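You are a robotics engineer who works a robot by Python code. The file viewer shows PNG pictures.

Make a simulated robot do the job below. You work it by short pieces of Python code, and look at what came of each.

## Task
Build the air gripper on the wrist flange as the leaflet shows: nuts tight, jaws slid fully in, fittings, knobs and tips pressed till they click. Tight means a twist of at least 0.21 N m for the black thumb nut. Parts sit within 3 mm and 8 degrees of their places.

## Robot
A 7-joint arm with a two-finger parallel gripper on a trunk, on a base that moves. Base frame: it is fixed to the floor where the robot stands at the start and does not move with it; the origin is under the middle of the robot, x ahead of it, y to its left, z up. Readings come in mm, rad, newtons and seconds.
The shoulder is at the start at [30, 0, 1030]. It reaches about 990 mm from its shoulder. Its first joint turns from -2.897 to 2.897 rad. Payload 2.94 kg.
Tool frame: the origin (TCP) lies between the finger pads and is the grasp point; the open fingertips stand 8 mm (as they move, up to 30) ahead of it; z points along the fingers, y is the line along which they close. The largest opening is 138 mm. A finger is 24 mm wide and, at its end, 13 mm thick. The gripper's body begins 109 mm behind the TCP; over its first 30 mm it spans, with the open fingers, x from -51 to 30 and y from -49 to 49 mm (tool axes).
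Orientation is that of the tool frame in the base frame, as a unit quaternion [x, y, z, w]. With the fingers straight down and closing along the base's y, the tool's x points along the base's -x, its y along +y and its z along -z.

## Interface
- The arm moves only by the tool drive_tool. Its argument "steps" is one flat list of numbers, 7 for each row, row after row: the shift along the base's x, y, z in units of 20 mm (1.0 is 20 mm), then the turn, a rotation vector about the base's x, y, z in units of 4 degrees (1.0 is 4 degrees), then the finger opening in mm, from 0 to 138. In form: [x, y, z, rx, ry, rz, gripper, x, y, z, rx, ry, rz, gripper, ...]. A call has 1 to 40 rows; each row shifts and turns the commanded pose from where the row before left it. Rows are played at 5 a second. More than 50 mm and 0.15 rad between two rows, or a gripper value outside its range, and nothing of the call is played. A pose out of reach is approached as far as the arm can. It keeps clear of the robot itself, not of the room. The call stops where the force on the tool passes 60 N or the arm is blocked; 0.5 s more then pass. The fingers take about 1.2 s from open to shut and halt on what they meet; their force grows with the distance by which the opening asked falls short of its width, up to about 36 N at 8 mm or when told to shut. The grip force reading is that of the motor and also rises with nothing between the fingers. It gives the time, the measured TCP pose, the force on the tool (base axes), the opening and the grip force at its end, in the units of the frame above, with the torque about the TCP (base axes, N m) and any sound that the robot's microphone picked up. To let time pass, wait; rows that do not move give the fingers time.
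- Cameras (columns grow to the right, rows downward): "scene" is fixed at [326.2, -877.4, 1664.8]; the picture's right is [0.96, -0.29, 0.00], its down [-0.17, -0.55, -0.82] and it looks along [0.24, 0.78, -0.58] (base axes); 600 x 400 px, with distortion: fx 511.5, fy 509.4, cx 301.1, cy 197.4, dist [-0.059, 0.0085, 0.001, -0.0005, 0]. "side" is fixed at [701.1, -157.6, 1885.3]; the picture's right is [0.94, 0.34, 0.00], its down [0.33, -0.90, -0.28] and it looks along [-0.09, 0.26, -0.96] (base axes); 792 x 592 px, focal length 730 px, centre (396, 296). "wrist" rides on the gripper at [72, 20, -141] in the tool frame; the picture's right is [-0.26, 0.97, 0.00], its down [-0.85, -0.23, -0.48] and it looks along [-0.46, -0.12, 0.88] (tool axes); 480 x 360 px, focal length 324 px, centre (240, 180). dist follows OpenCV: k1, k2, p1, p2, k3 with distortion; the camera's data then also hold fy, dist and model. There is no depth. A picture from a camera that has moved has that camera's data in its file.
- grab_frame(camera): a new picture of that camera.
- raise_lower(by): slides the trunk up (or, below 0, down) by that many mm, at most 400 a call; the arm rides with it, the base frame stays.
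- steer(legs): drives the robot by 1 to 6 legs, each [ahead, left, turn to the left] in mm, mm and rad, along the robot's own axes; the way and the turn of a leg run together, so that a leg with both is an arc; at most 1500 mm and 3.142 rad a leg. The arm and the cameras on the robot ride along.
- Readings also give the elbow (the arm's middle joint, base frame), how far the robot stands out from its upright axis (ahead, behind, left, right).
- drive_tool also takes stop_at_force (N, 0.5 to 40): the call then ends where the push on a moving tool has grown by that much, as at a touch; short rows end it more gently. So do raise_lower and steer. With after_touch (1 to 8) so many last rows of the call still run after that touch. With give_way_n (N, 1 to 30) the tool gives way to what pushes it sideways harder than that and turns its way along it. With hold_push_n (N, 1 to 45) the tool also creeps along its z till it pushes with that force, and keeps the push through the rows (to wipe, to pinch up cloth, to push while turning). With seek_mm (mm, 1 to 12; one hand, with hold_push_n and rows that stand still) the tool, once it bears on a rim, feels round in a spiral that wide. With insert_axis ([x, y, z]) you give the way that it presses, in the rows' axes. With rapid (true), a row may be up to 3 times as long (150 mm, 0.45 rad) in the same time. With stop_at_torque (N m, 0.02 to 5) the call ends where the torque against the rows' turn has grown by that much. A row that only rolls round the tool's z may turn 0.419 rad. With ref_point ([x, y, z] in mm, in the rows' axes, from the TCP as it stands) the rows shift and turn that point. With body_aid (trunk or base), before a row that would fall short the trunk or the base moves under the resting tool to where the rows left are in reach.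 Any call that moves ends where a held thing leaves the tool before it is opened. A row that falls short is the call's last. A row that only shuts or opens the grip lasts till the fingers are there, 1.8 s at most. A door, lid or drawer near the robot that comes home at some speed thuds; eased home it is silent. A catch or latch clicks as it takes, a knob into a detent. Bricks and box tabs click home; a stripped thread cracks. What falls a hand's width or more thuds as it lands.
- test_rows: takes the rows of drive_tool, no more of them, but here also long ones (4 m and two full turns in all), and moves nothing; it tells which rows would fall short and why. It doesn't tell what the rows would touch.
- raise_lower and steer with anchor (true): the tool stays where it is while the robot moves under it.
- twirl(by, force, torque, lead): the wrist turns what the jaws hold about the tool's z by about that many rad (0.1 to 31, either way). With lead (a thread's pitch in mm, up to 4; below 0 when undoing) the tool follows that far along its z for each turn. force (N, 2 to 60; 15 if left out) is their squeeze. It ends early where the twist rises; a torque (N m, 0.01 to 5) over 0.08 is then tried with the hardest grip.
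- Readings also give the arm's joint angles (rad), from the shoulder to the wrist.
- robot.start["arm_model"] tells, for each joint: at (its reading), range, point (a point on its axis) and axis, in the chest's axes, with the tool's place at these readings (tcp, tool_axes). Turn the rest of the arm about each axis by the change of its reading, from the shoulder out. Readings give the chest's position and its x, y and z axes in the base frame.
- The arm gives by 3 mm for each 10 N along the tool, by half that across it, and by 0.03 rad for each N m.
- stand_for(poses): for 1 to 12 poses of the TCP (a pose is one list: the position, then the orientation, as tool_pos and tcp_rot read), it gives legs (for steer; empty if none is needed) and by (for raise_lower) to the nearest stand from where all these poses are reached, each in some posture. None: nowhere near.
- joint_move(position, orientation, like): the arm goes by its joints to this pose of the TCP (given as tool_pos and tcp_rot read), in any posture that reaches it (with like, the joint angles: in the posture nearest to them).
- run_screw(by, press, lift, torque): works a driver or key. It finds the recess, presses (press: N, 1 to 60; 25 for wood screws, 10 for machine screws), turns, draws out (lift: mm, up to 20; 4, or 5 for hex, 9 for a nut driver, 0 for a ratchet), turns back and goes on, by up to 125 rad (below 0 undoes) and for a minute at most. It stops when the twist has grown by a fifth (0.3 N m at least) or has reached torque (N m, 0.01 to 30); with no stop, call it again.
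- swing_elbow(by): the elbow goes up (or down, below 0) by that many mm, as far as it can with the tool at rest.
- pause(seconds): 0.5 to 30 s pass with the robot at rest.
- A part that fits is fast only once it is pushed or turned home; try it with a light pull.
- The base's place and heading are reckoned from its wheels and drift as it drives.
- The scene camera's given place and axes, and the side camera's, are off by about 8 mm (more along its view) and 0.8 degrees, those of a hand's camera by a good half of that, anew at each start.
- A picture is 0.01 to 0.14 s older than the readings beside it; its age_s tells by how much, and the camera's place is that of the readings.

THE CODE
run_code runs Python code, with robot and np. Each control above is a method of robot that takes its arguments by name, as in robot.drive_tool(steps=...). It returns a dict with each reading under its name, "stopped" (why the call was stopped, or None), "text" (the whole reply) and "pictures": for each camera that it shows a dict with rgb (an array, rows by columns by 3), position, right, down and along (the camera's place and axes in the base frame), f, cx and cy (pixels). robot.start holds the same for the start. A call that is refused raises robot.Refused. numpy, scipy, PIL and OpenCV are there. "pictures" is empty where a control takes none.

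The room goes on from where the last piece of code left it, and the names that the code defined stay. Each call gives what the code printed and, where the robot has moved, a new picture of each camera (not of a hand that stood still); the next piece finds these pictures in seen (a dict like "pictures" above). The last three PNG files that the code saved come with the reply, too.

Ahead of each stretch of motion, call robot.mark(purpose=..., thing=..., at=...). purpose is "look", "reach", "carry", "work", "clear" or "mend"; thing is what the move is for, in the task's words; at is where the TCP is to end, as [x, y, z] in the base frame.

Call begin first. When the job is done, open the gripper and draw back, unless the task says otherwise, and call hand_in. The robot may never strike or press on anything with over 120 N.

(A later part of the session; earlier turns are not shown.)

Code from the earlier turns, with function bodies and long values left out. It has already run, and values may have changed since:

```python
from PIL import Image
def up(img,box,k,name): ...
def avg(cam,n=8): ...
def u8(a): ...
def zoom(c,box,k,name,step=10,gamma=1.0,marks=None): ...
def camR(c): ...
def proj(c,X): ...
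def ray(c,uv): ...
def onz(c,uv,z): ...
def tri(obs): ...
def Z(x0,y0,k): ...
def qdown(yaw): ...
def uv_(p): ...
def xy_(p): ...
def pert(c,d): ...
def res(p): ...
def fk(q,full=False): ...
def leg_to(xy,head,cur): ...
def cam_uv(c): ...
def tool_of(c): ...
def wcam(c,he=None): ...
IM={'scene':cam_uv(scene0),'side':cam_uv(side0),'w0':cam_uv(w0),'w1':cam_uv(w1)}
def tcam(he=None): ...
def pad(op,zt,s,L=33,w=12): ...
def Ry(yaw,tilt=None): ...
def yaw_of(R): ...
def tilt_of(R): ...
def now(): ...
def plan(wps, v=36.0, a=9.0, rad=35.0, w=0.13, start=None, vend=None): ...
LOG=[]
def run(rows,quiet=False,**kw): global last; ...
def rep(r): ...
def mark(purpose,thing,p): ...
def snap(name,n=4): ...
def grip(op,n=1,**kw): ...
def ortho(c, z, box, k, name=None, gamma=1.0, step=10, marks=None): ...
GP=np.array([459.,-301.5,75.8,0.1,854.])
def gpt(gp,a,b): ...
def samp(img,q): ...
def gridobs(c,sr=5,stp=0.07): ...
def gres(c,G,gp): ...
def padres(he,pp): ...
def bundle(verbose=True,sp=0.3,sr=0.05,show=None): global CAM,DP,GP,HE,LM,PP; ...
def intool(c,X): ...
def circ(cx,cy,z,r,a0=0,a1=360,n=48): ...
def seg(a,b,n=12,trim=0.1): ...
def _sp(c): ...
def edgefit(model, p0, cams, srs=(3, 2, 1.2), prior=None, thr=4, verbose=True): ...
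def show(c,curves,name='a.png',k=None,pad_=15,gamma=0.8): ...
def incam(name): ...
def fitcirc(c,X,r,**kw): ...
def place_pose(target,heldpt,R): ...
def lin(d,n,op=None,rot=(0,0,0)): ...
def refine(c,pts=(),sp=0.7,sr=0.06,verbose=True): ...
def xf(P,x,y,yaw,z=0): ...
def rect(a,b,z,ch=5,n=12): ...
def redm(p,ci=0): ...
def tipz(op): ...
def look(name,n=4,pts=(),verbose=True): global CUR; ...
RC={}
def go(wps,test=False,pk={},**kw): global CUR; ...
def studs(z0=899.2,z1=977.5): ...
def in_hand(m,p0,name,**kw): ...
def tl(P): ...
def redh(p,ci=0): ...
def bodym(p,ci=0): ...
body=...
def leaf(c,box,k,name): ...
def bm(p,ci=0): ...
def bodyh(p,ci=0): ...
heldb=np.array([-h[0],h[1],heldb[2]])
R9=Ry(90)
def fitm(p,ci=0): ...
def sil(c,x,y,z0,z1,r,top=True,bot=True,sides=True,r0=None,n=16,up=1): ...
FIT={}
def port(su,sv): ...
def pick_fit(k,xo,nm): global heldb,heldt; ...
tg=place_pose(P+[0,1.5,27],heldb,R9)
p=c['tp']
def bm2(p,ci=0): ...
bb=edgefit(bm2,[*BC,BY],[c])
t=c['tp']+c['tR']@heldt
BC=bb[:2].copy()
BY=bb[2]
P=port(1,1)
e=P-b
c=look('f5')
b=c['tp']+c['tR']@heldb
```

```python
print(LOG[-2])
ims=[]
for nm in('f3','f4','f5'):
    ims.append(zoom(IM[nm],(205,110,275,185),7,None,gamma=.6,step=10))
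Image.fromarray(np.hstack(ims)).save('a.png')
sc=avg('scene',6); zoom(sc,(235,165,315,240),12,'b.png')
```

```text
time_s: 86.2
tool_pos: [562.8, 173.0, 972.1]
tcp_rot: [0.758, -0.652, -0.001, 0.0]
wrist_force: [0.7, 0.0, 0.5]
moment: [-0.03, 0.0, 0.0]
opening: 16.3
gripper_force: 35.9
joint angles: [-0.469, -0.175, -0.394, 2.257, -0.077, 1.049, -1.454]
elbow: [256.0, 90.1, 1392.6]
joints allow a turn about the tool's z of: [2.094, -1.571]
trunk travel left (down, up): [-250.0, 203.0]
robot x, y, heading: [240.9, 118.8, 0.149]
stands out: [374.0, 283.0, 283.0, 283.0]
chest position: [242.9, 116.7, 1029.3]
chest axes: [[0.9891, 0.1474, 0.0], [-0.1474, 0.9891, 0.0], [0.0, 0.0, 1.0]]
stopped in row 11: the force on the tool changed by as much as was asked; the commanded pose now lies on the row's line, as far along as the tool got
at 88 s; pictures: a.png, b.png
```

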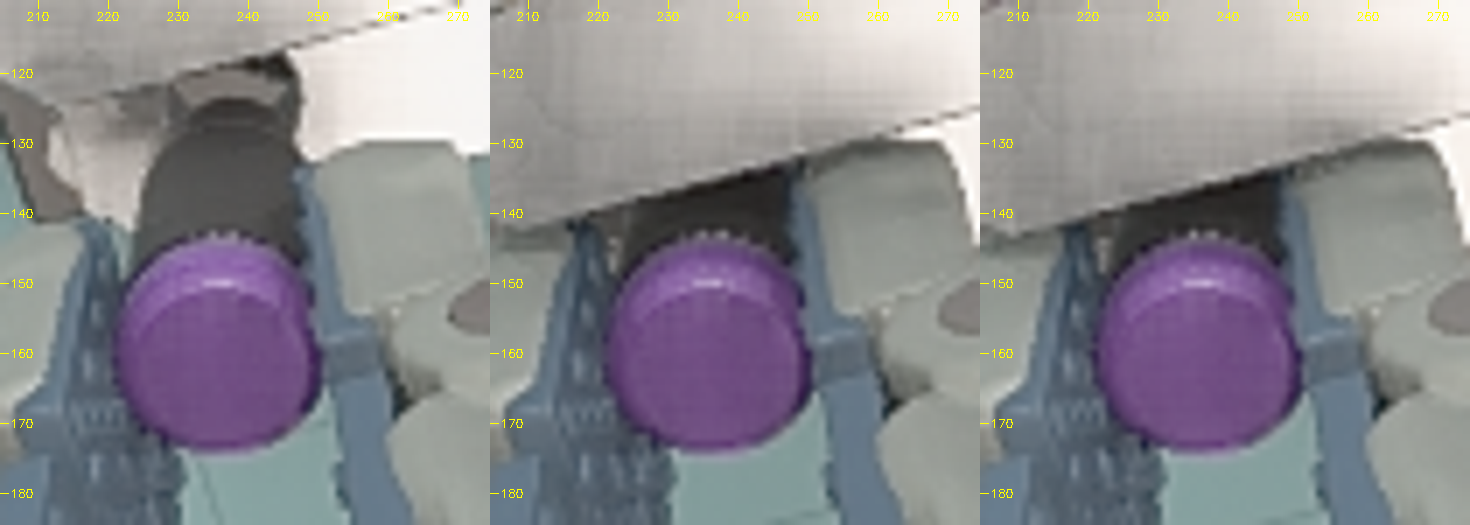

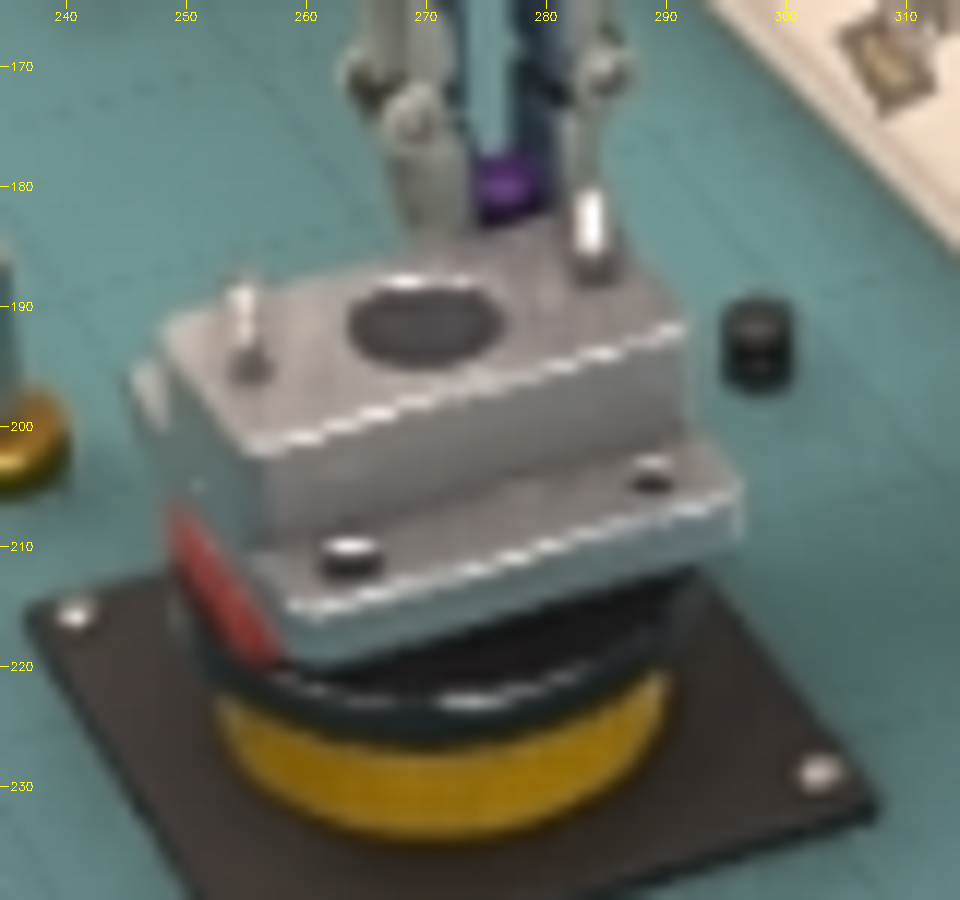

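```python
run(lin([1.0,0,-5],4)+lin([0,0,0],2),stop_at_force=18); print(last['text'])
c=look('f6'); b=c['tp']+c['tR']@heldb; print('shoulder',b,'port',P)
```

```text
t 89.2 p [583.15  87.12 968.87] yaw 89.94 tilt [-0.03  0.25] F [-6.55  1.5  28.2 ] M [-0.07  0.25 -0.02] op 16.3 gf 35.9 | stop: None ['mean force: [-6.39, 0.66, 27.98]', "joints allow a turn about the tool's z of: [2.269, -1.571]"]
time_s: 89.2
tool_pos: [563.3, 173.6, 970.3]
tcp_rot: [0.758, -0.652, -0.001, 0.002]
wrist_force: [-6.7, 0.5, 28.2]
mean force: [-6.39, 0.66, 27.98]
moment: [-0.11, 0.24, -0.02]
opening: 16.3
gripper_force: 35.9
joint angles: [-0.469, -0.159, -0.398, 2.255, -0.072, 1.04, -1.459]
elbow: [256.8, 94.0, 1389.5]
joints allow a turn about the tool's z of: [2.269, -1.571]
trunk travel left (down, up): [-250.0, 203.0]
robot x, y, heading: [240.8, 118.8, 0.149]
stands out: [375.0, 283.0, 283.0, 283.0]
chest position: [240.1, 115.8, 1029.2]
chest axes: [[0.9891, 0.1474, 0.0022], [-0.1474, 0.9891, -0.0002], [-0.0022, -0.0002, 1.0]]
refine [-0.58  0.01  1.34 -0.13 -0.08 -0.06] tcp shift [-0.32 -0.31  1.21] n 234 res 0.14
shoulder [582.44  83.06 925.41] port [582.86  82.74 926.6 ]
at 89 s; pictures: scene, wrist, side
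```

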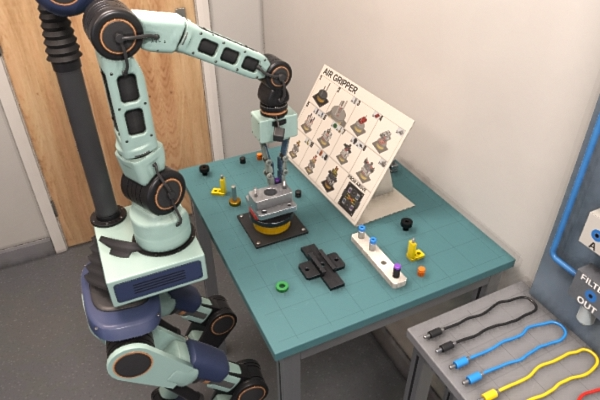

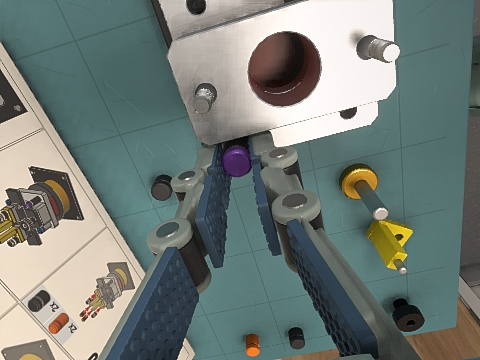

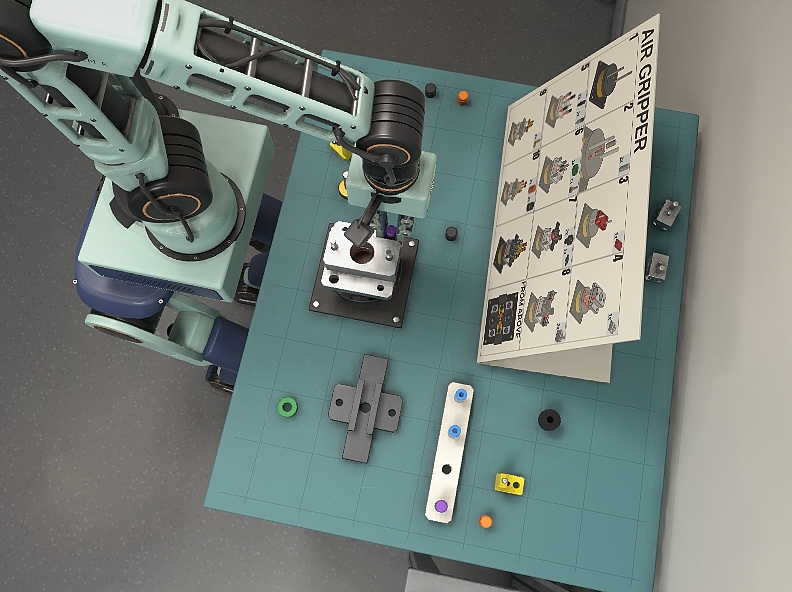

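```python
run(lin([-1.2,0,9.5],3)+lin([0,0,0],2))
c=look('f7'); print(c['tp'])
run(lin([0,0,2.0],2)+lin([0,0,0],3))
c=look('f8'); print(c['tp'])
ims=[]
for nm in('f5','f6','f7','f8'):
    ims.append(zoom(IM[nm],(205,110,275,185),5,None,gamma=.6,step=10))
Image.fromarray(np.hstack(ims)).save('a.png')
```

```text
t 90.3 p [583.83  84.87 971.14] yaw 89.95 tilt [-0.1   0.09] F [-1.74 -0.14  2.3 ] M [ 0.04 -0.03 -0.03] op 16.3 gf 36.0 | stop: None ['mean force: [-0.4, 0.08, 2.27]', "joints allow a turn about the tool's z of: [2.094, -1.571]"]
refine [-0.76  1.5  -0.62 -0.03 -0.08 -0.02] tcp shift [-0.54  1.41 -0.64] n 239 res 0.13
[583.29  86.29 970.5 ]
t 91.4 p [581.63  86.35 970.85] yaw 89.98 tilt [-0.09  0.12] F [-0.16 -0.38  0.  ] M [0.   0.   0.03] op 16.3 gf 35.5 | stop: None ['mean force: [0.15, -0.14, -0.02]', "joints allow a turn about the tool's z of: [2.094, -1.571]"]
refine [ 1.    0.09  0.92 -0.03 -0.09 -0.05] tcp shift [ 1.28 -0.01  0.91] n 235 res 0.15
[582.91  86.34 971.76]
at 91 s; pictures: scene, wrist, side, a.png
```

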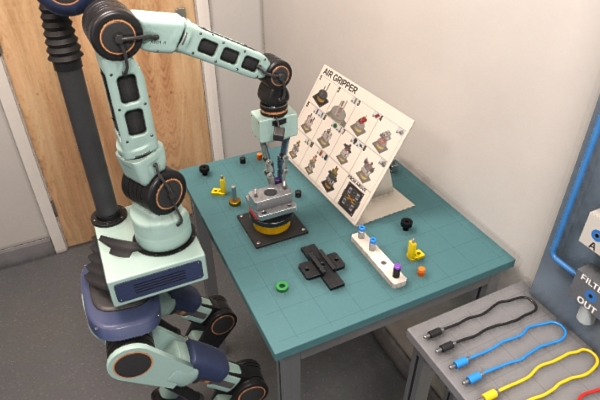

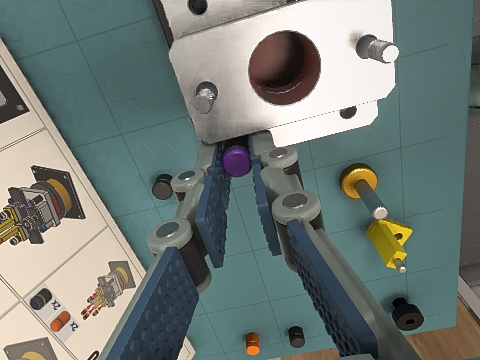

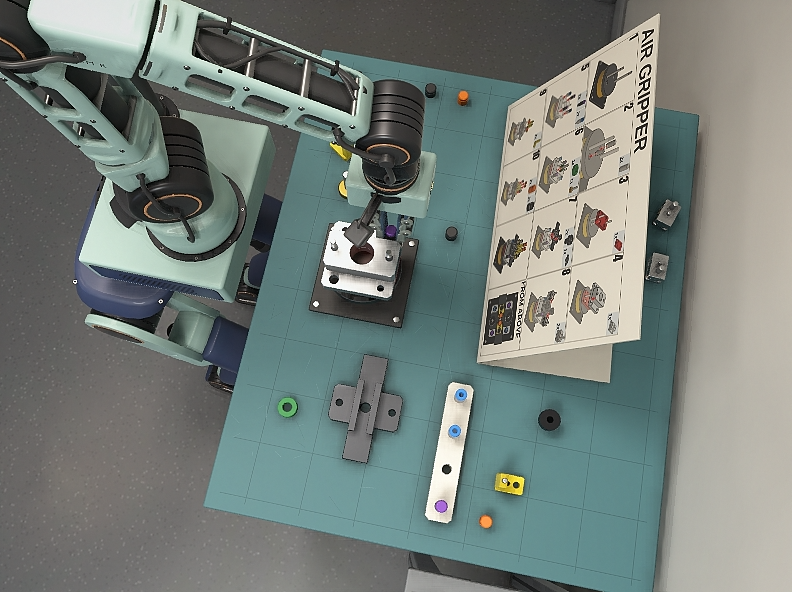

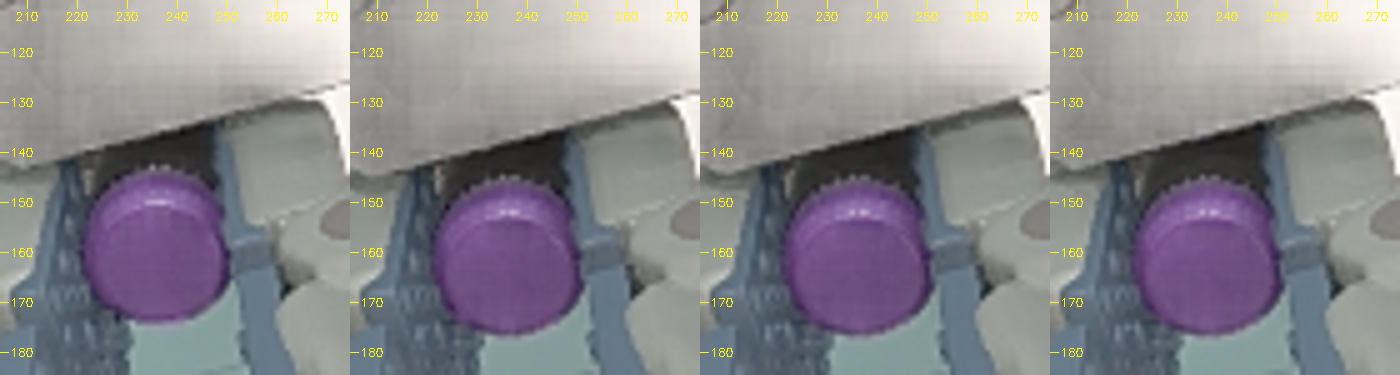

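```python
run(lin([0,0,2.5],2)+lin([0,0,0],3))
c=look('f9'); print(c['tp'])
for nm in('f3','f4','f5','f6','f7','f8','f9'):
    cc=RC[nm]; q=edgefit(lambda p,ci:bodym(np.r_[p[:4],body[4:8],p[3]-26.1,body[9:]]),[*BC,BY,953],[cc],verbose=False); print(nm,q)
```

```text
t 92.5 p [583.86  86.45 972.92] yaw 90.03 tilt [-0.04  0.08] F [ 0.93  0.16 -0.1 ] M [ 0.03 -0.02 -0.01] op 16.3 gf 36.4 | stop: None ['mean force: [0.08, 0.01, -0.11]', "joints allow a turn about the tool's z of: [2.094, -1.571]"]
refine [-1.07  0.03  0.47 -0.06 -0.04 -0.1 ] tcp shift [-0.87 -0.15  0.41] n 238 res 0.12
[582.99  86.3  973.32]
f3 [550.02  45.23   0.3  952.67]
f4 [549.67  45.59   0.87 952.18]
f5 [549.87  45.89   0.58 953.09]
f6 [549.85  45.94   0.45 952.85]
f7 [549.88  45.58  -0.2  952.25]
f8 [549.7   45.91   0.04 952.07]
f9 [549.87  45.61  -0.23 952.18]
at 93 s; pictures: scene, wrist, side
```

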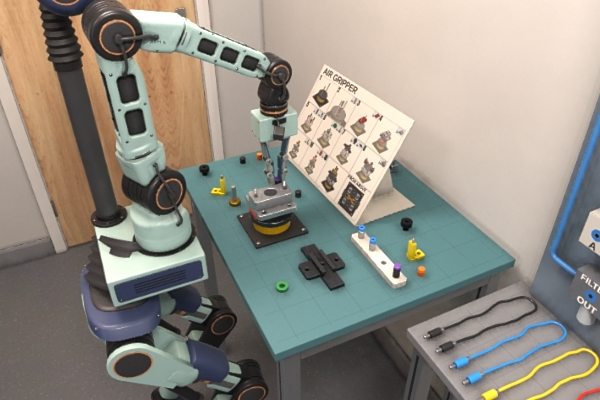

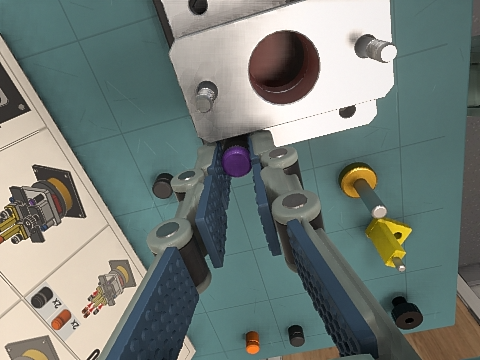

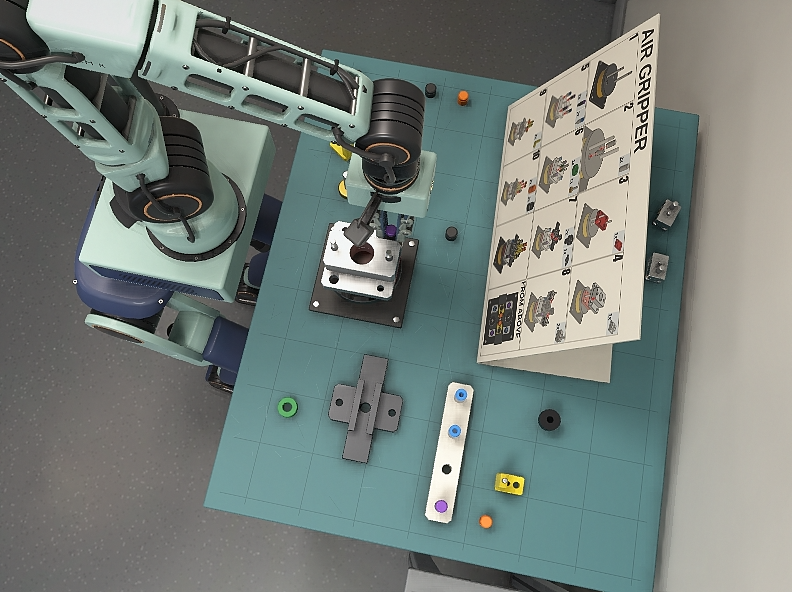

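```python
# holder top face from several views
cs=[RC['f1'],CAM['w1'],CAM['side'],RC['r3'],RC['f2'],CAM['w3']]
def hold(p,ci):
    x,y,yaw,z,a=p[:5]
    return [xf(q,x,y,yaw,z) for q in [seg((a,-88,0),(a,88,0),30,0),seg((-a,-88,0),(-a,88,0),30,0)]]
hp=edgefit(hold,[720.5,-183.6,0.2,865.5,18],cs,prior=[5,.1,1,5,3])
show(RC['f1'],hold(hp,0),'a.png')
# body base top, on the table
cs=[RC['b1'],CAM['w6'],CAM['w7'],CAM['side'],RC['r3']]
def basem(p,ci):
    x,y,yaw,z,a,b=p
    return [xf(q,x,y,yaw,z) for q in [seg((-38,b,0),(38,b,0),20,0),seg((-38,-b,0),(38,-b,0),20,0),seg((-a,-42,0),(-a,-29,0),6,0),seg((-a,42,0),(-a,29,0),6,0)]]
bp=edgefit(basem,[616.35,255.9,56.25,863,50,47],cs)
show(RC['b1'],basem(bp,0),'b.png'); print(GP)
for nm in('f2','f3','f4','f5','f6','f7','f8','f9'):
    ci=incam(nm)
    q=edgefit(lambda p,i:[circ(3.75,p[0],p[1],7.75,110,280,24)],[0.2,13.5 if nm<'f6' else 11],[ci],verbose=False); cc=RC[nm]
    print(nm,q,'top',cc['tp']+cc['tR']@[3.75,q[0],q[1]])
```

```text
fit [ 720.54 -183.6     0.23  864.4    18.08] n [60, 58, 60, 44, 50, 54] med res px 0.10
fit [  -55.49  -747.46    56.16   862.23 -1157.79    49.03] n [12, 23, 20, 25, 16] med res px 0.17
[ 457.55 -300.6    76.12    0.23  849.36]
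f2 [-0.29 13.67] top [ 721.15 -208.27  897.01]
f3 [-0.21 13.64] top [583.79  83.28 984.46]
f4 [-0.14 13.62] top [582.56  82.83 959.38]
f5 [-0.07 13.6 ] top [582.62  83.08 959.02]
f6 [ 0.01 10.86] top [582.78  83.03 959.23]
f7 [ 0.42 11.21] top [582.86  82.51 959.29]
f8 [ 0.05 10.88] top [582.85  82.57 960.88]
f9 [ 0.05 10.86] top [582.93  82.53 962.47]
at 93 s; pictures: a.png, b.png
```

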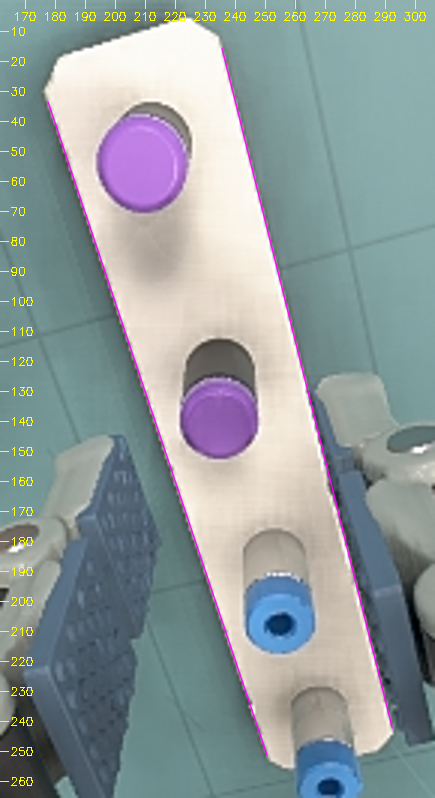

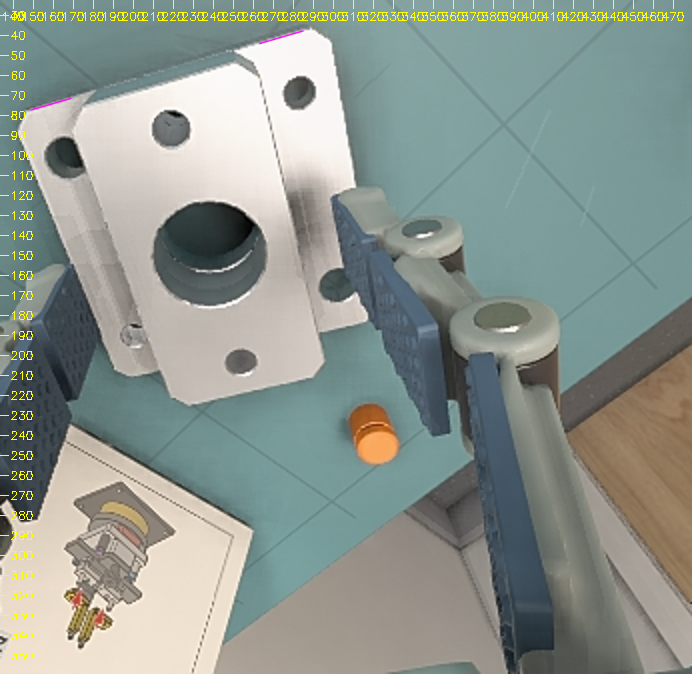

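```python
heldt=np.array([3.75,0.05,10.86])
mark('mend','purple fitting',(582.9,86.3,970))
run(lin([0,0,11],5),stop_at_force=2.5)
c=look('f10'); print('top',c['tp']+c['tR']@heldt)
if not last['stopped']:
    t=c['tp']+c['tR']@heldt
    bb=edgefit(bm2,[*BC,BY],[c]); BC=bb[:2].copy(); BY=bb[2]; P=port(1,1); e=P-t; print(P,e)
    run(lin([e[0]*.7,e[1]*.7,-.5],1)+lin([0,0,-15],15),stop_at_force=2.5)
    c=look('f11'); print('top',c['tp']+c['tR']@heldt)
```

```text
t 93.8 p [584.09  86.89 983.57] yaw 89.94 tilt [-0.02  0.02] F [1.15 0.23 0.1 ] M [0.01 0.01 0.  ] op 16.3 gf 36.0 | stop: None ["joints allow a turn about the tool's z of: [2.094, -1.571]"]
refine [-1.16 -0.37  1.05 -0.08 -0.04 -0.  ] tcp shift [-1.06 -0.57  0.96] n 249 res 0.13
top [582.97  82.55 973.67]
fit [549.75  45.49   0.91] n [123] med res px 0.44
[582.19  83.38 926.6 ] [ -0.78   0.83 -47.07]
t 97.6 p [583.85  86.53 971.32] yaw 89.95 tilt [0.03 0.05] F [-0.78  0.22 -0.7 ] M [-0.01 -0.01  0.  ] op 16.3 gf 35.9 | stop: stopped in row 16: the force on the tool changed by as much as was asked; the commanded pose now lies on the row's line, as far along as the tool got ["joints allow a turn about the tool's z of: [2.094, -1.571]", "stopped in row 16: the force on the tool changed by as much as was asked; the commanded pose now lies on the row's line, as far along as the tool got"]
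refine [-1.25  0.61 -0.65 -0.15 -0.02 -0.02] tcp shift [-1.17  0.24 -0.83] n 239 res 0.12
top [582.62  83.   959.64]
at 98 s; pictures: scene, wrist, side
```

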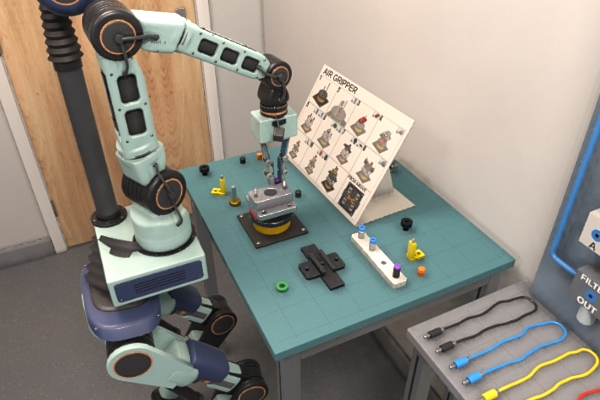

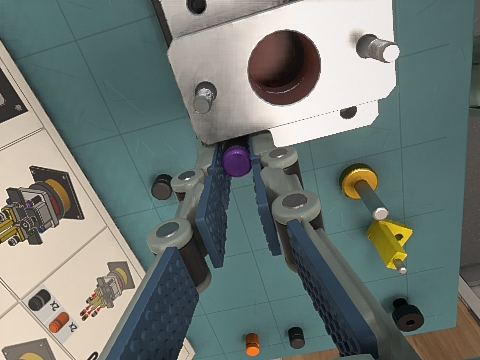

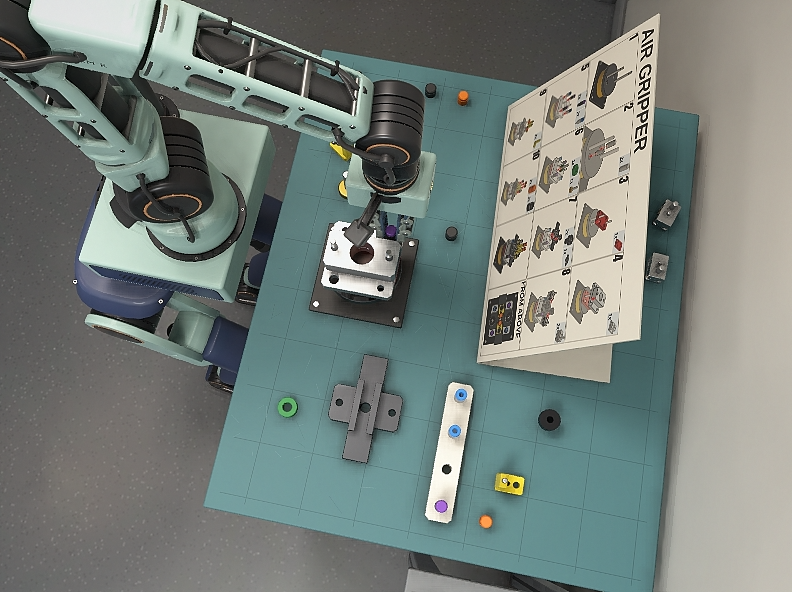

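```python
mark('work','purple fitting',(582.9,86.3,970))
run(lin([-.5,0,-6],4)+lin([0,0,0],3)); print([l for l in last['text'].split('\n')][-3:])
c=look('f12'); print('top',c['tp']+c['tR']@heldt)
run(lin([.5,0,6],3)+lin([0,0,0],3))
for i in range(2):
    run(lin([0,0,.7],1)+lin([0,0,0],3))
c=look('f13'); print('top',c['tp']+c['tR']@heldt)
```

```text
t 99.1 p [582.86  88.04 970.31] yaw 89.97 tilt [-0.27 -0.17] F [-1.2  -1.23 14.4 ] M [-0.12 -0.02 -0.04] op 16.3 gf 35.6 | stop: None ['mean force: [-0.41, -1.07, 15.06]', "joints allow a turn about the tool's z of: [2.094, -1.571]"]
['stands out: [373.0, 283.0, 283.0, 283.0]', 'chest position: [241.3, 115.9, 1029.9]', 'chest axes: [[0.9891, 0.1474, 0.0009], [-0.1474, 0.9891, 0.0001], [-0.0009, -0.0002, 1.0]]']
refine [-0.61 -0.79 -0.08 -0.05 -0.11 -0.06] tcp shift [-0.27 -0.93 -0.1 ] n 234 res 0.15
top [582.58  83.3  959.37]
t 100.4 p [582.67  87.09 969.98] yaw 89.92 tilt [-0.04  0.21] F [-0.3   0.04 -0.5 ] M [-0.03  0.02 -0.01] op 16.3 gf 35.9 | stop: None ['mean force: [0.28, 0.03, 0.39]', "joints allow a turn about the tool's z of: [2.094, -1.571]"]
t 101.3 p [582.66  86.43 971.46] yaw 89.99 tilt [-0.08  0.1 ] F [-0.37 -0.45  0.1 ] M [0.01 0.01 0.01] op 16.3 gf 35.6 | stop: None ['mean force: [-0.24, -0.11, 0.24]', "joints allow a turn about the tool's z of: [2.094, -1.571]"]
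t 102.2 p [581.96  86.25 973.52] yaw 89.90 tilt [-0.1   0.14] F [-0.3   0.04 -0.8 ] M [ 0.05 -0.02 -0.01] op 16.3 gf 36.1 | stop: None ['mean force: [0.01, 0.02, -0.17]', "joints allow a turn about the tool's z of: [2.094, -1.571]"]
refine [ 0.02  0.73 -0.91 -0.04 -0.13  0.02] tcp shift [ 0.31  0.65 -0.91] n 235 res 0.13
top [582.22  83.12 961.76]
at 102 s; pictures: scene, wrist, side
```

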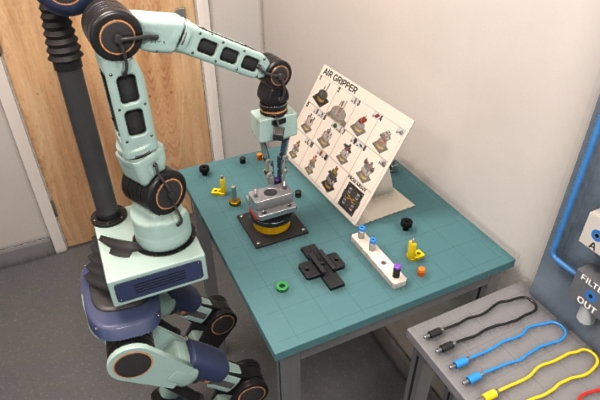

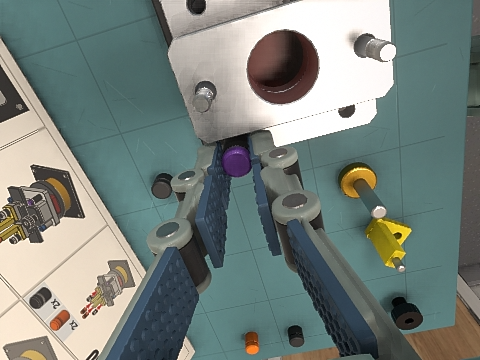

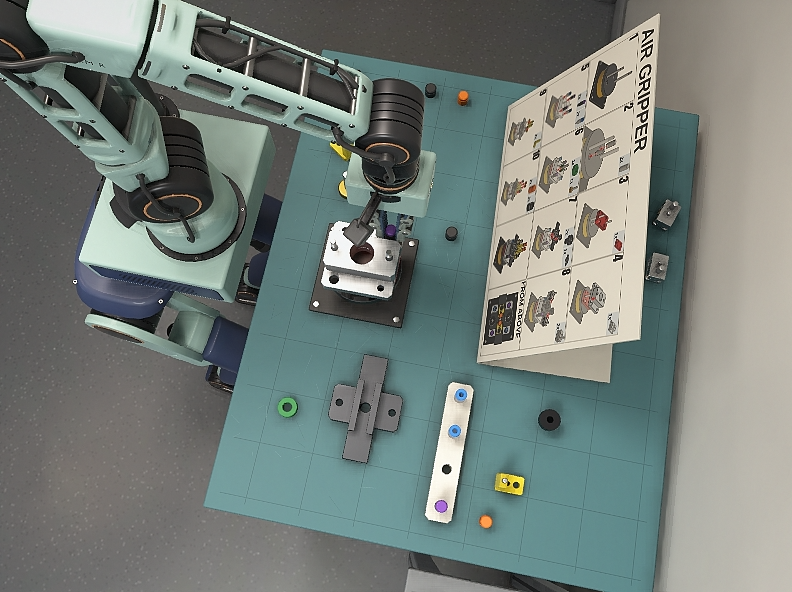

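```python
run(lin([0.2,0,-3.2],2),quiet=True)
p=c['tp']+[0.2,0,-2.4]; CUR=(p,c['tR'])
mark('clear','purple fitting',(p[0],p[1],1030))
grip(28,quiet=True)
def to_fit(k,xo,nm):
    f=FIT[k]; tg=place_pose([f[0],f[1],0],[xo,0,0],R9); p=CUR[0]
    mark('reach',('blue' if k[0]=='b' else 'purple')+' fitting',(tg[0],tg[1],911))
    go([((p[0],p[1],1035),R9,28),((650,-70,1020),R9,32),((tg[0],tg[1],985),R9,32),((tg[0],tg[1],935),R9,32)],pk=dict(rad=28))
    c=look(nm); g=edgefit(lambda p,ci:sil(c,p[0],p[1],f[4],f[2],f[3],r0=f[5]),f[:2],[c]); print(g-f[:2]); return c
c=to_fit('blue1',-3.5,'f14')
```

```text
t 107.2 p [ 721.76 -112.11  934.74] yaw 89.95 tilt [ 0.02 -0.02] F [ 0.35 -0.36  0.  ] M [-0.01 -0.01 -0.01] op 31.4 gf 0.0 | stop: None ["joints allow a turn about the tool's z of: [5.934, -0.873]"]
refine [-1.09  0.03 -1.16 -0.    0.03 -0.02] tcp shift [-1.14  0.02 -1.17] n 194 res 0.08
fit [ 720.32 -108.78] n [48] med res px 0.11
[ 0.11 -0.12]
at 107 s; pictures: scene, wrist, side
```

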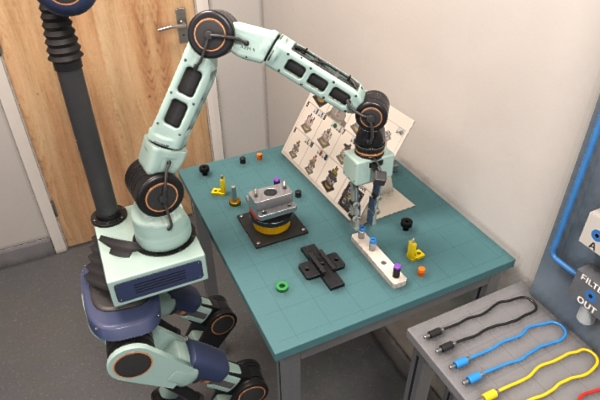

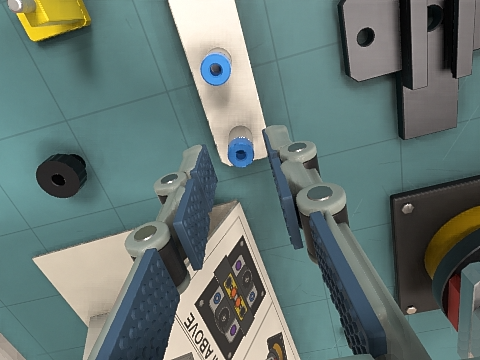

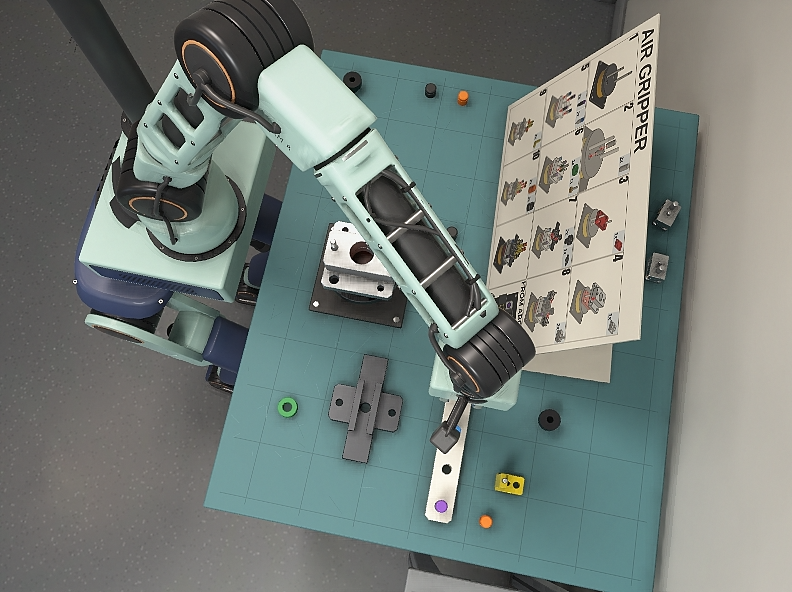

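```python
c=pick_fit('blue1',-3.5,'f15')
def carry_fit(su,sv,nm,thing):
    global BC,BY,P,b
    P=port(su,sv); tg=place_pose(P+[0,sv*.8,20],heldb,R9); p=CUR[0]
    mark('carry',thing,(tg[0],tg[1],972))
    if sv<0: wp=[((p[0],p[1],975),R9,0),((tg[0]+15,tg[1]-25,1030),R9,0),((tg[0],tg[1],1025),R9,0),(tg,R9,0)]
    else: wp=[((p[0],p[1],985),R9,0),((600,-30,1058),R9,0),((tg[0],tg[1],1058),R9,0),(tg,R9,0)]
    go(wp,pk=dict(rad=25))
    c=look(nm)
    bb=edgefit(bm2,[*BC,BY],[c]); BC=bb[:2].copy(); BY=bb[2]; P=port(su,sv)
    b=c['tp']+c['tR']@heldb; t=c['tp']+c['tR']@heldt; print('shoulder',b,'port',P)
    show(c,bm2(bb)+sil(c,b[0],b[1],b[2],t[2],7.8),'a.png'); zoom(c,(210,105,275,190),11,'b.png',gamma=.8,step=5,marks=[proj(c,circ(*P,4.3))])
    return c
c=carry_fit(1,-1,'f16','blue fitting')
```

```text
t 109.0 p [ 720.43 -111.94  910.54] yaw 90.29 tilt [-0.05 -0.01] F [ 0.42 -0.57 -0.6 ] M [-0.01  0.    0.01] op 16.3 gf 35.6 | stop: None ['mean force: [0.09, -0.03, 0.01]', "joints allow a turn about the tool's z of: [5.934, -0.873]"]
refine [ 0.56  0.3  -0.29  0.02  0.08  0.03] tcp shift [ 0.32  0.35 -0.29] n 152 res 0.07
fit [ 720.62 -108.54] n [28] med res px 0.27
held [-3.07  0.05 44.25] [-3.05  0.09 13.49] [-0.03  0.07]
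t 111.7 p [583.31   4.09 992.  ] yaw 89.84 tilt [-0.11 -0.08] F [ 0.4  -0.06 -0.7 ] M [-0.02  0.03 -0.01] op 16.3 gf 35.8 | stop: None ["joints allow a turn about the tool's z of: [2.094, -1.396]"]
refine [ 0.01 -0.21 -0.21 -0.    0.03 -0.06] tcp shift [-0.01 -0.23 -0.23] n 268 res 0.11
fit [549.62  45.54   0.7 ] n [117] med res px 0.33
shoulder [583.3    6.84 947.51] port [583.12   8.58 926.6 ]
at 112 s; pictures: scene, wrist, side, a.png, b.png
```

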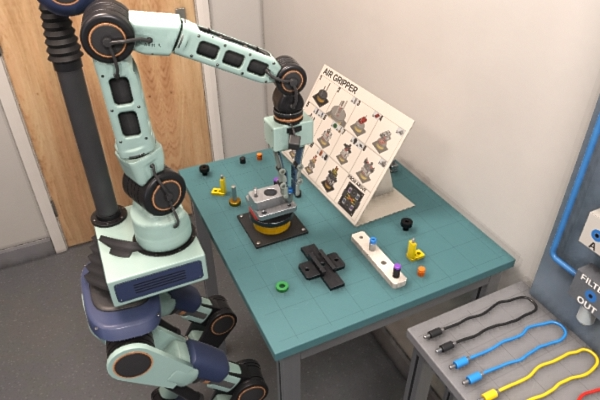

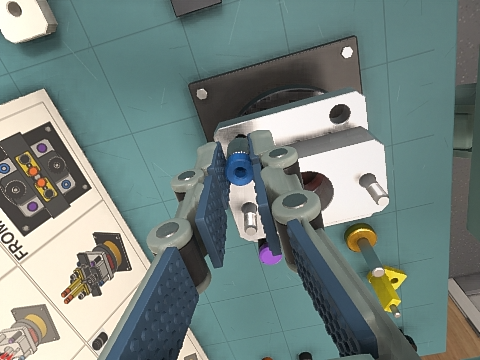

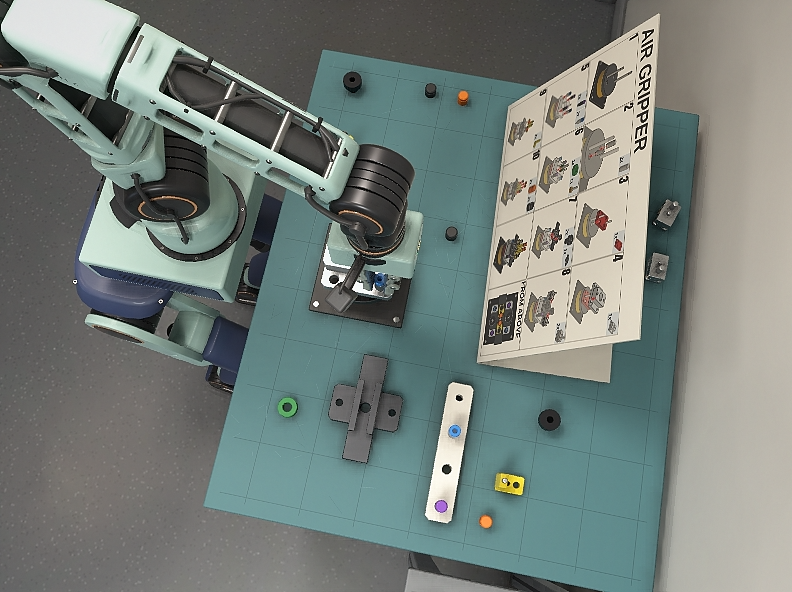

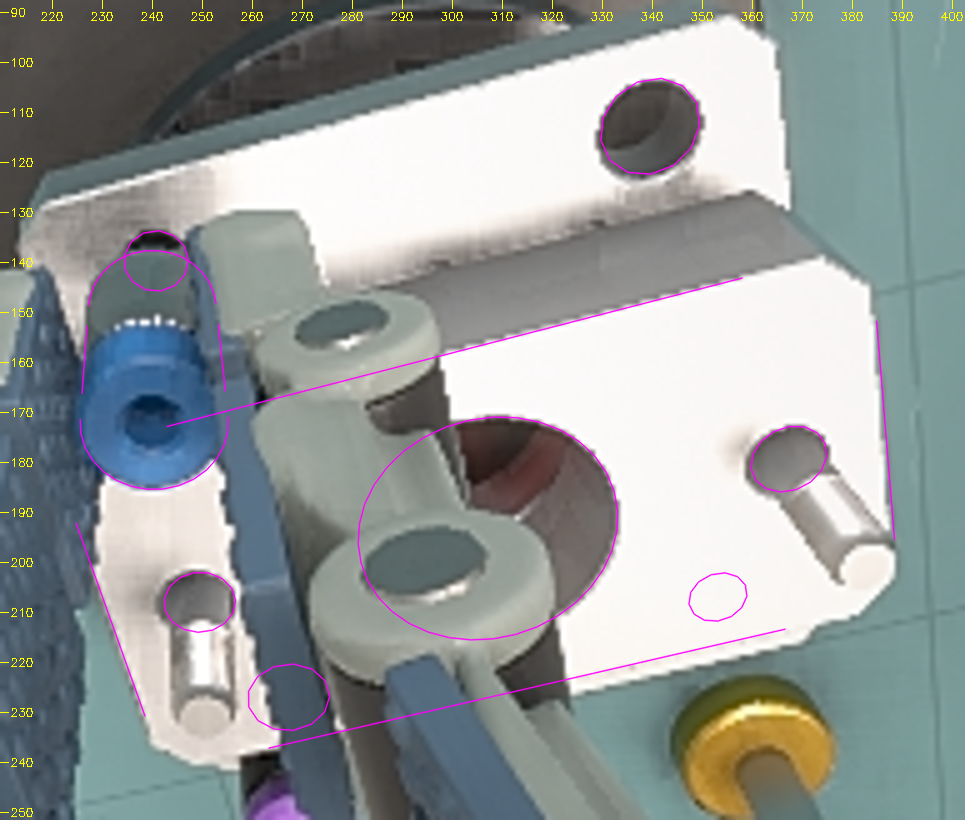

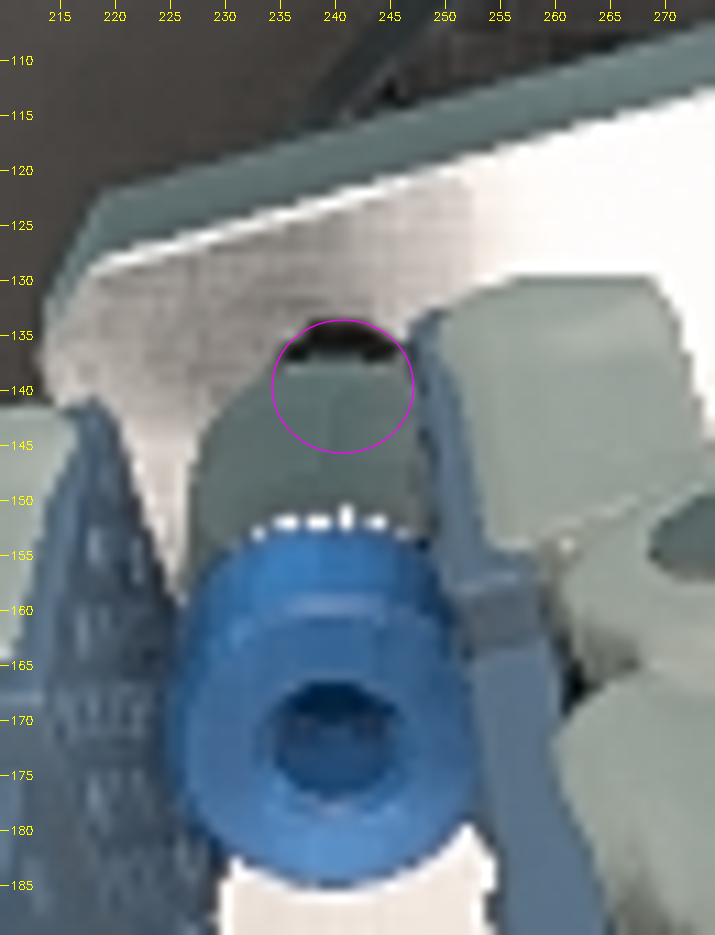

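```python
e=P-b
run(lin([e[0]*.8,e[1]*.8,-5],2),quiet=True)
c=look('f17'); b=c['tp']+c['tR']@heldb; e=P-b; print('shoulder',b,e)
run(lin([e[0]*.7,e[1]*.7,-1],1)+lin([0,0,-18],9),stop_at_force=5)
c=look('f18'); b=c['tp']+c['tR']@heldb; print('shoulder',b,'top',c['tp']+c['tR']@heldt)
```

```text
refine [-1.34  0.18 -0.62 -0.04 -0.01  0.07] tcp shift [-1.4   0.12 -0.67] n 263 res 0.11
shoulder [583.9    9.06 942.37] [ -0.78  -0.48 -15.77]
t 114.8 p [582.81   5.49 973.09] yaw 89.80 tilt [-0.09 -0.27] F [-0.15  0.33 -2.3 ] M [ 0.02 -0.06 -0.06] op 16.3 gf 36.0 | stop: stopped in row 9: the force on the tool changed by as much as was asked; the commanded pose now lies on the row's line, as far along as the tool got ["joints allow a turn about the tool's z of: [1.745, -2.443]", 'heard: snap', "stopped in row 9: the force on the tool changed by as much as was asked; the commanded pose now lies on the row's line, as far along as the tool got"]
refine [ 0.    0.12 -0.42 -0.01  0.03 -0.05] tcp shift [-0.02  0.08 -0.45] n 235 res 0.10
shoulder [582.93   8.56 928.38] top [582.77   8.6  959.14]
at 115 s; pictures: scene, wrist, side
```

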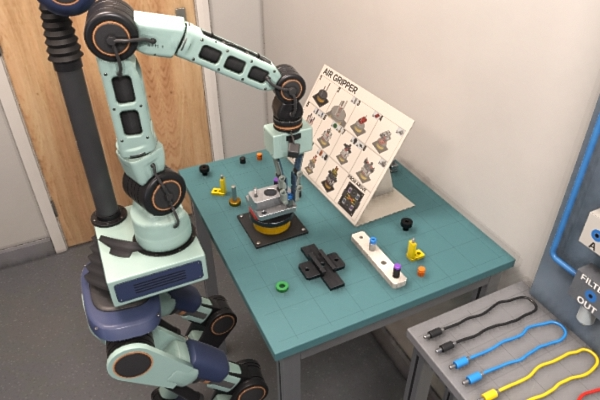

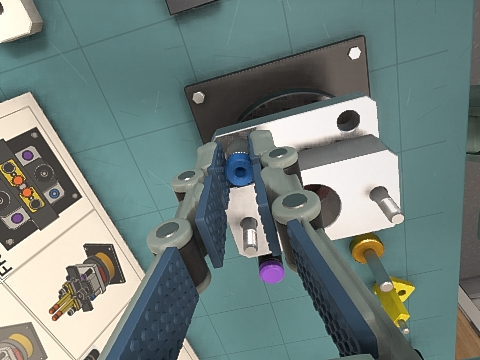

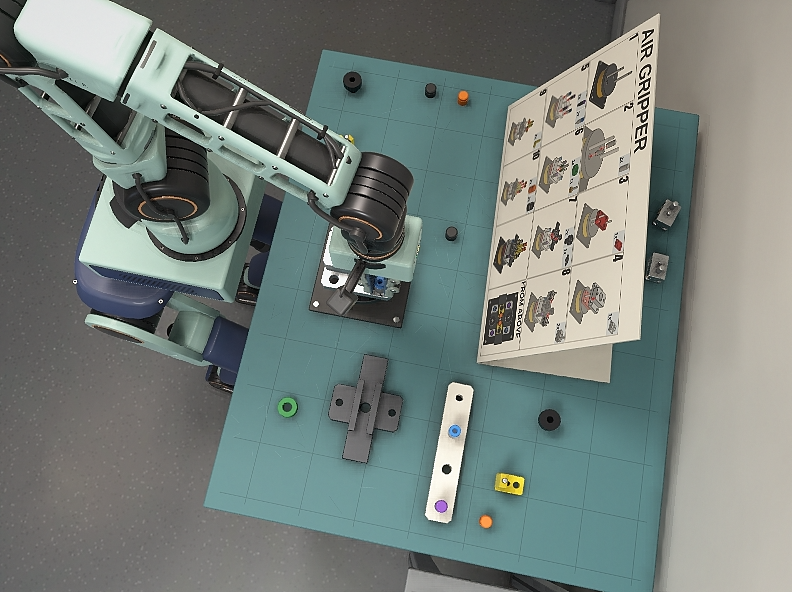

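```python
mark('work','blue fitting',c['tp'])
run(lin([0,0,0.3],1)+lin([0,0,0],3))
```

```text
t 115.7 p [581.95   4.82 972.66] yaw 89.87 tilt [-0.06 -0.09] F [-0.47  0.88 -1.8 ] M [ 0.03 -0.05 -0.01] op 16.3 gf 35.9 | stop: None ['mean force: [-0.15, 0.9, -2.98]', "joints allow a turn about the tool's z of: [1.745, -2.443]"]
at 116 s; pictures: scene, wrist, side
```

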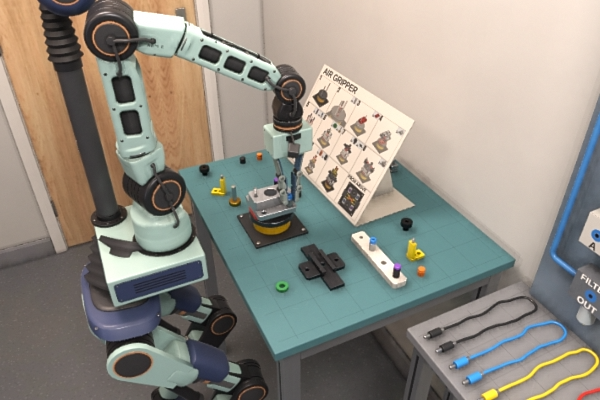

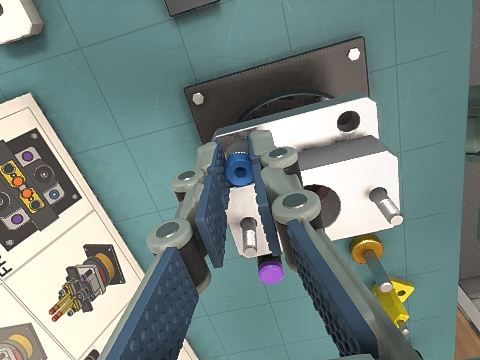

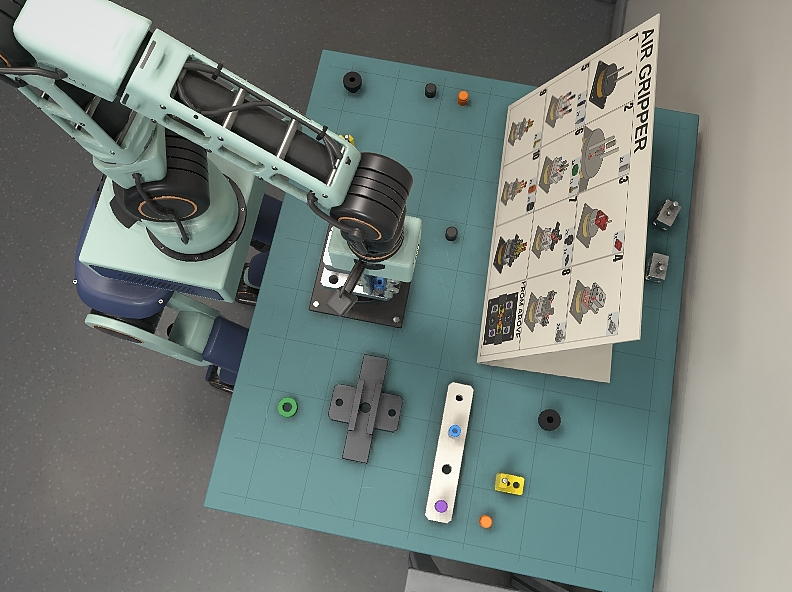

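```python
mark('clear','blue fitting',(CUR[0][0],CUR[0][1],1020))
grip(28,quiet=True)
def to_fit(k,xo,nm,h=1035):
    f=FIT[k]; tg=place_pose([f[0],f[1],0],[xo,0,0],R9); p=CUR[0]
    mark('reach',('blue fitting' if k[0]=='b' else 'purple plug'),(tg[0],tg[1],911))
    go([((p[0],p[1],h),R9,28),((620,-70,h-5),R9,32),((tg[0],tg[1],975),R9,32),((tg[0],tg[1],935),R9,32)],pk=dict(rad=25))
    c=look(nm); g=edgefit(lambda p,ci:sil(c,p[0],p[1],f[4],f[2],f[3],r0=f[5]),f[:2],[c]); assert np.abs(g-f[:2]).max()<1.5; return c
c=to_fit('blue2',3.5,'f19',1020)
c=pick_fit('blue2',3.5,'f20')
c=carry_fit(-1,1,'f21','second blue fitting')
```

```text
t 119.3 p [ 721.85 -156.19  935.09] yaw 90.25 tilt [0.06 0.27] F [ 0.22  0.78 -0.5 ] M [ 0.    0.   -0.04] op 31.8 gf 0.1 | stop: None ["joints allow a turn about the tool's z of: [5.934, -0.873]"]
refine [-2.01 -0.03  1.14  0.16 -0.02 -0.01] tcp shift [-1.94  0.36  1.35] n 201 res 0.06
fit [ 720.54 -158.66] n [47] med res px 0.09
t 121.2 p [ 720.87 -155.31  910.86] yaw 89.90 tilt [ 0.05 -0.28] F [ 0.06 -0.92  0.6 ] M [0.01 0.01 0.  ] op 15.8 gf 36.1 | stop: None ['mean force: [0.06, 0.0, 0.08]', "joints allow a turn about the tool's z of: [5.934, -0.873]"]
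refine [ 0.18  0.56 -0.9  -0.02  0.09 -0.04] tcp shift [ 0.02  0.49 -0.95] n 162 res 0.05
fit [ 721.11 -158.7 ] n [32] med res px 0.10
held [ 3.89 -0.08 43.91] [ 3.88 -0.18 13.34] [ 0.03 -0.19]
t 125.2 p [515.85  87.7  989.98] yaw 89.99 tilt [-0.03  0.24] F [-0.42  0.57  0.3 ] M [ 0.03 -0.01  0.  ] op 15.8 gf 35.9 | stop: None ["joints allow a turn about the tool's z of: [1.396, -2.967]"]
refine [-0.2   0.26  0.6  -0.05 -0.03 -0.14] tcp shift [0.03 0.1  0.55] n 218 res 0.08
fit [549.78  45.07   0.73] n [137] med res px 0.32
shoulder [515.78  83.84 946.62] port [516.26  82.01 926.6 ]
at 125 s; pictures: scene, wrist, side, a.png, b.png
```

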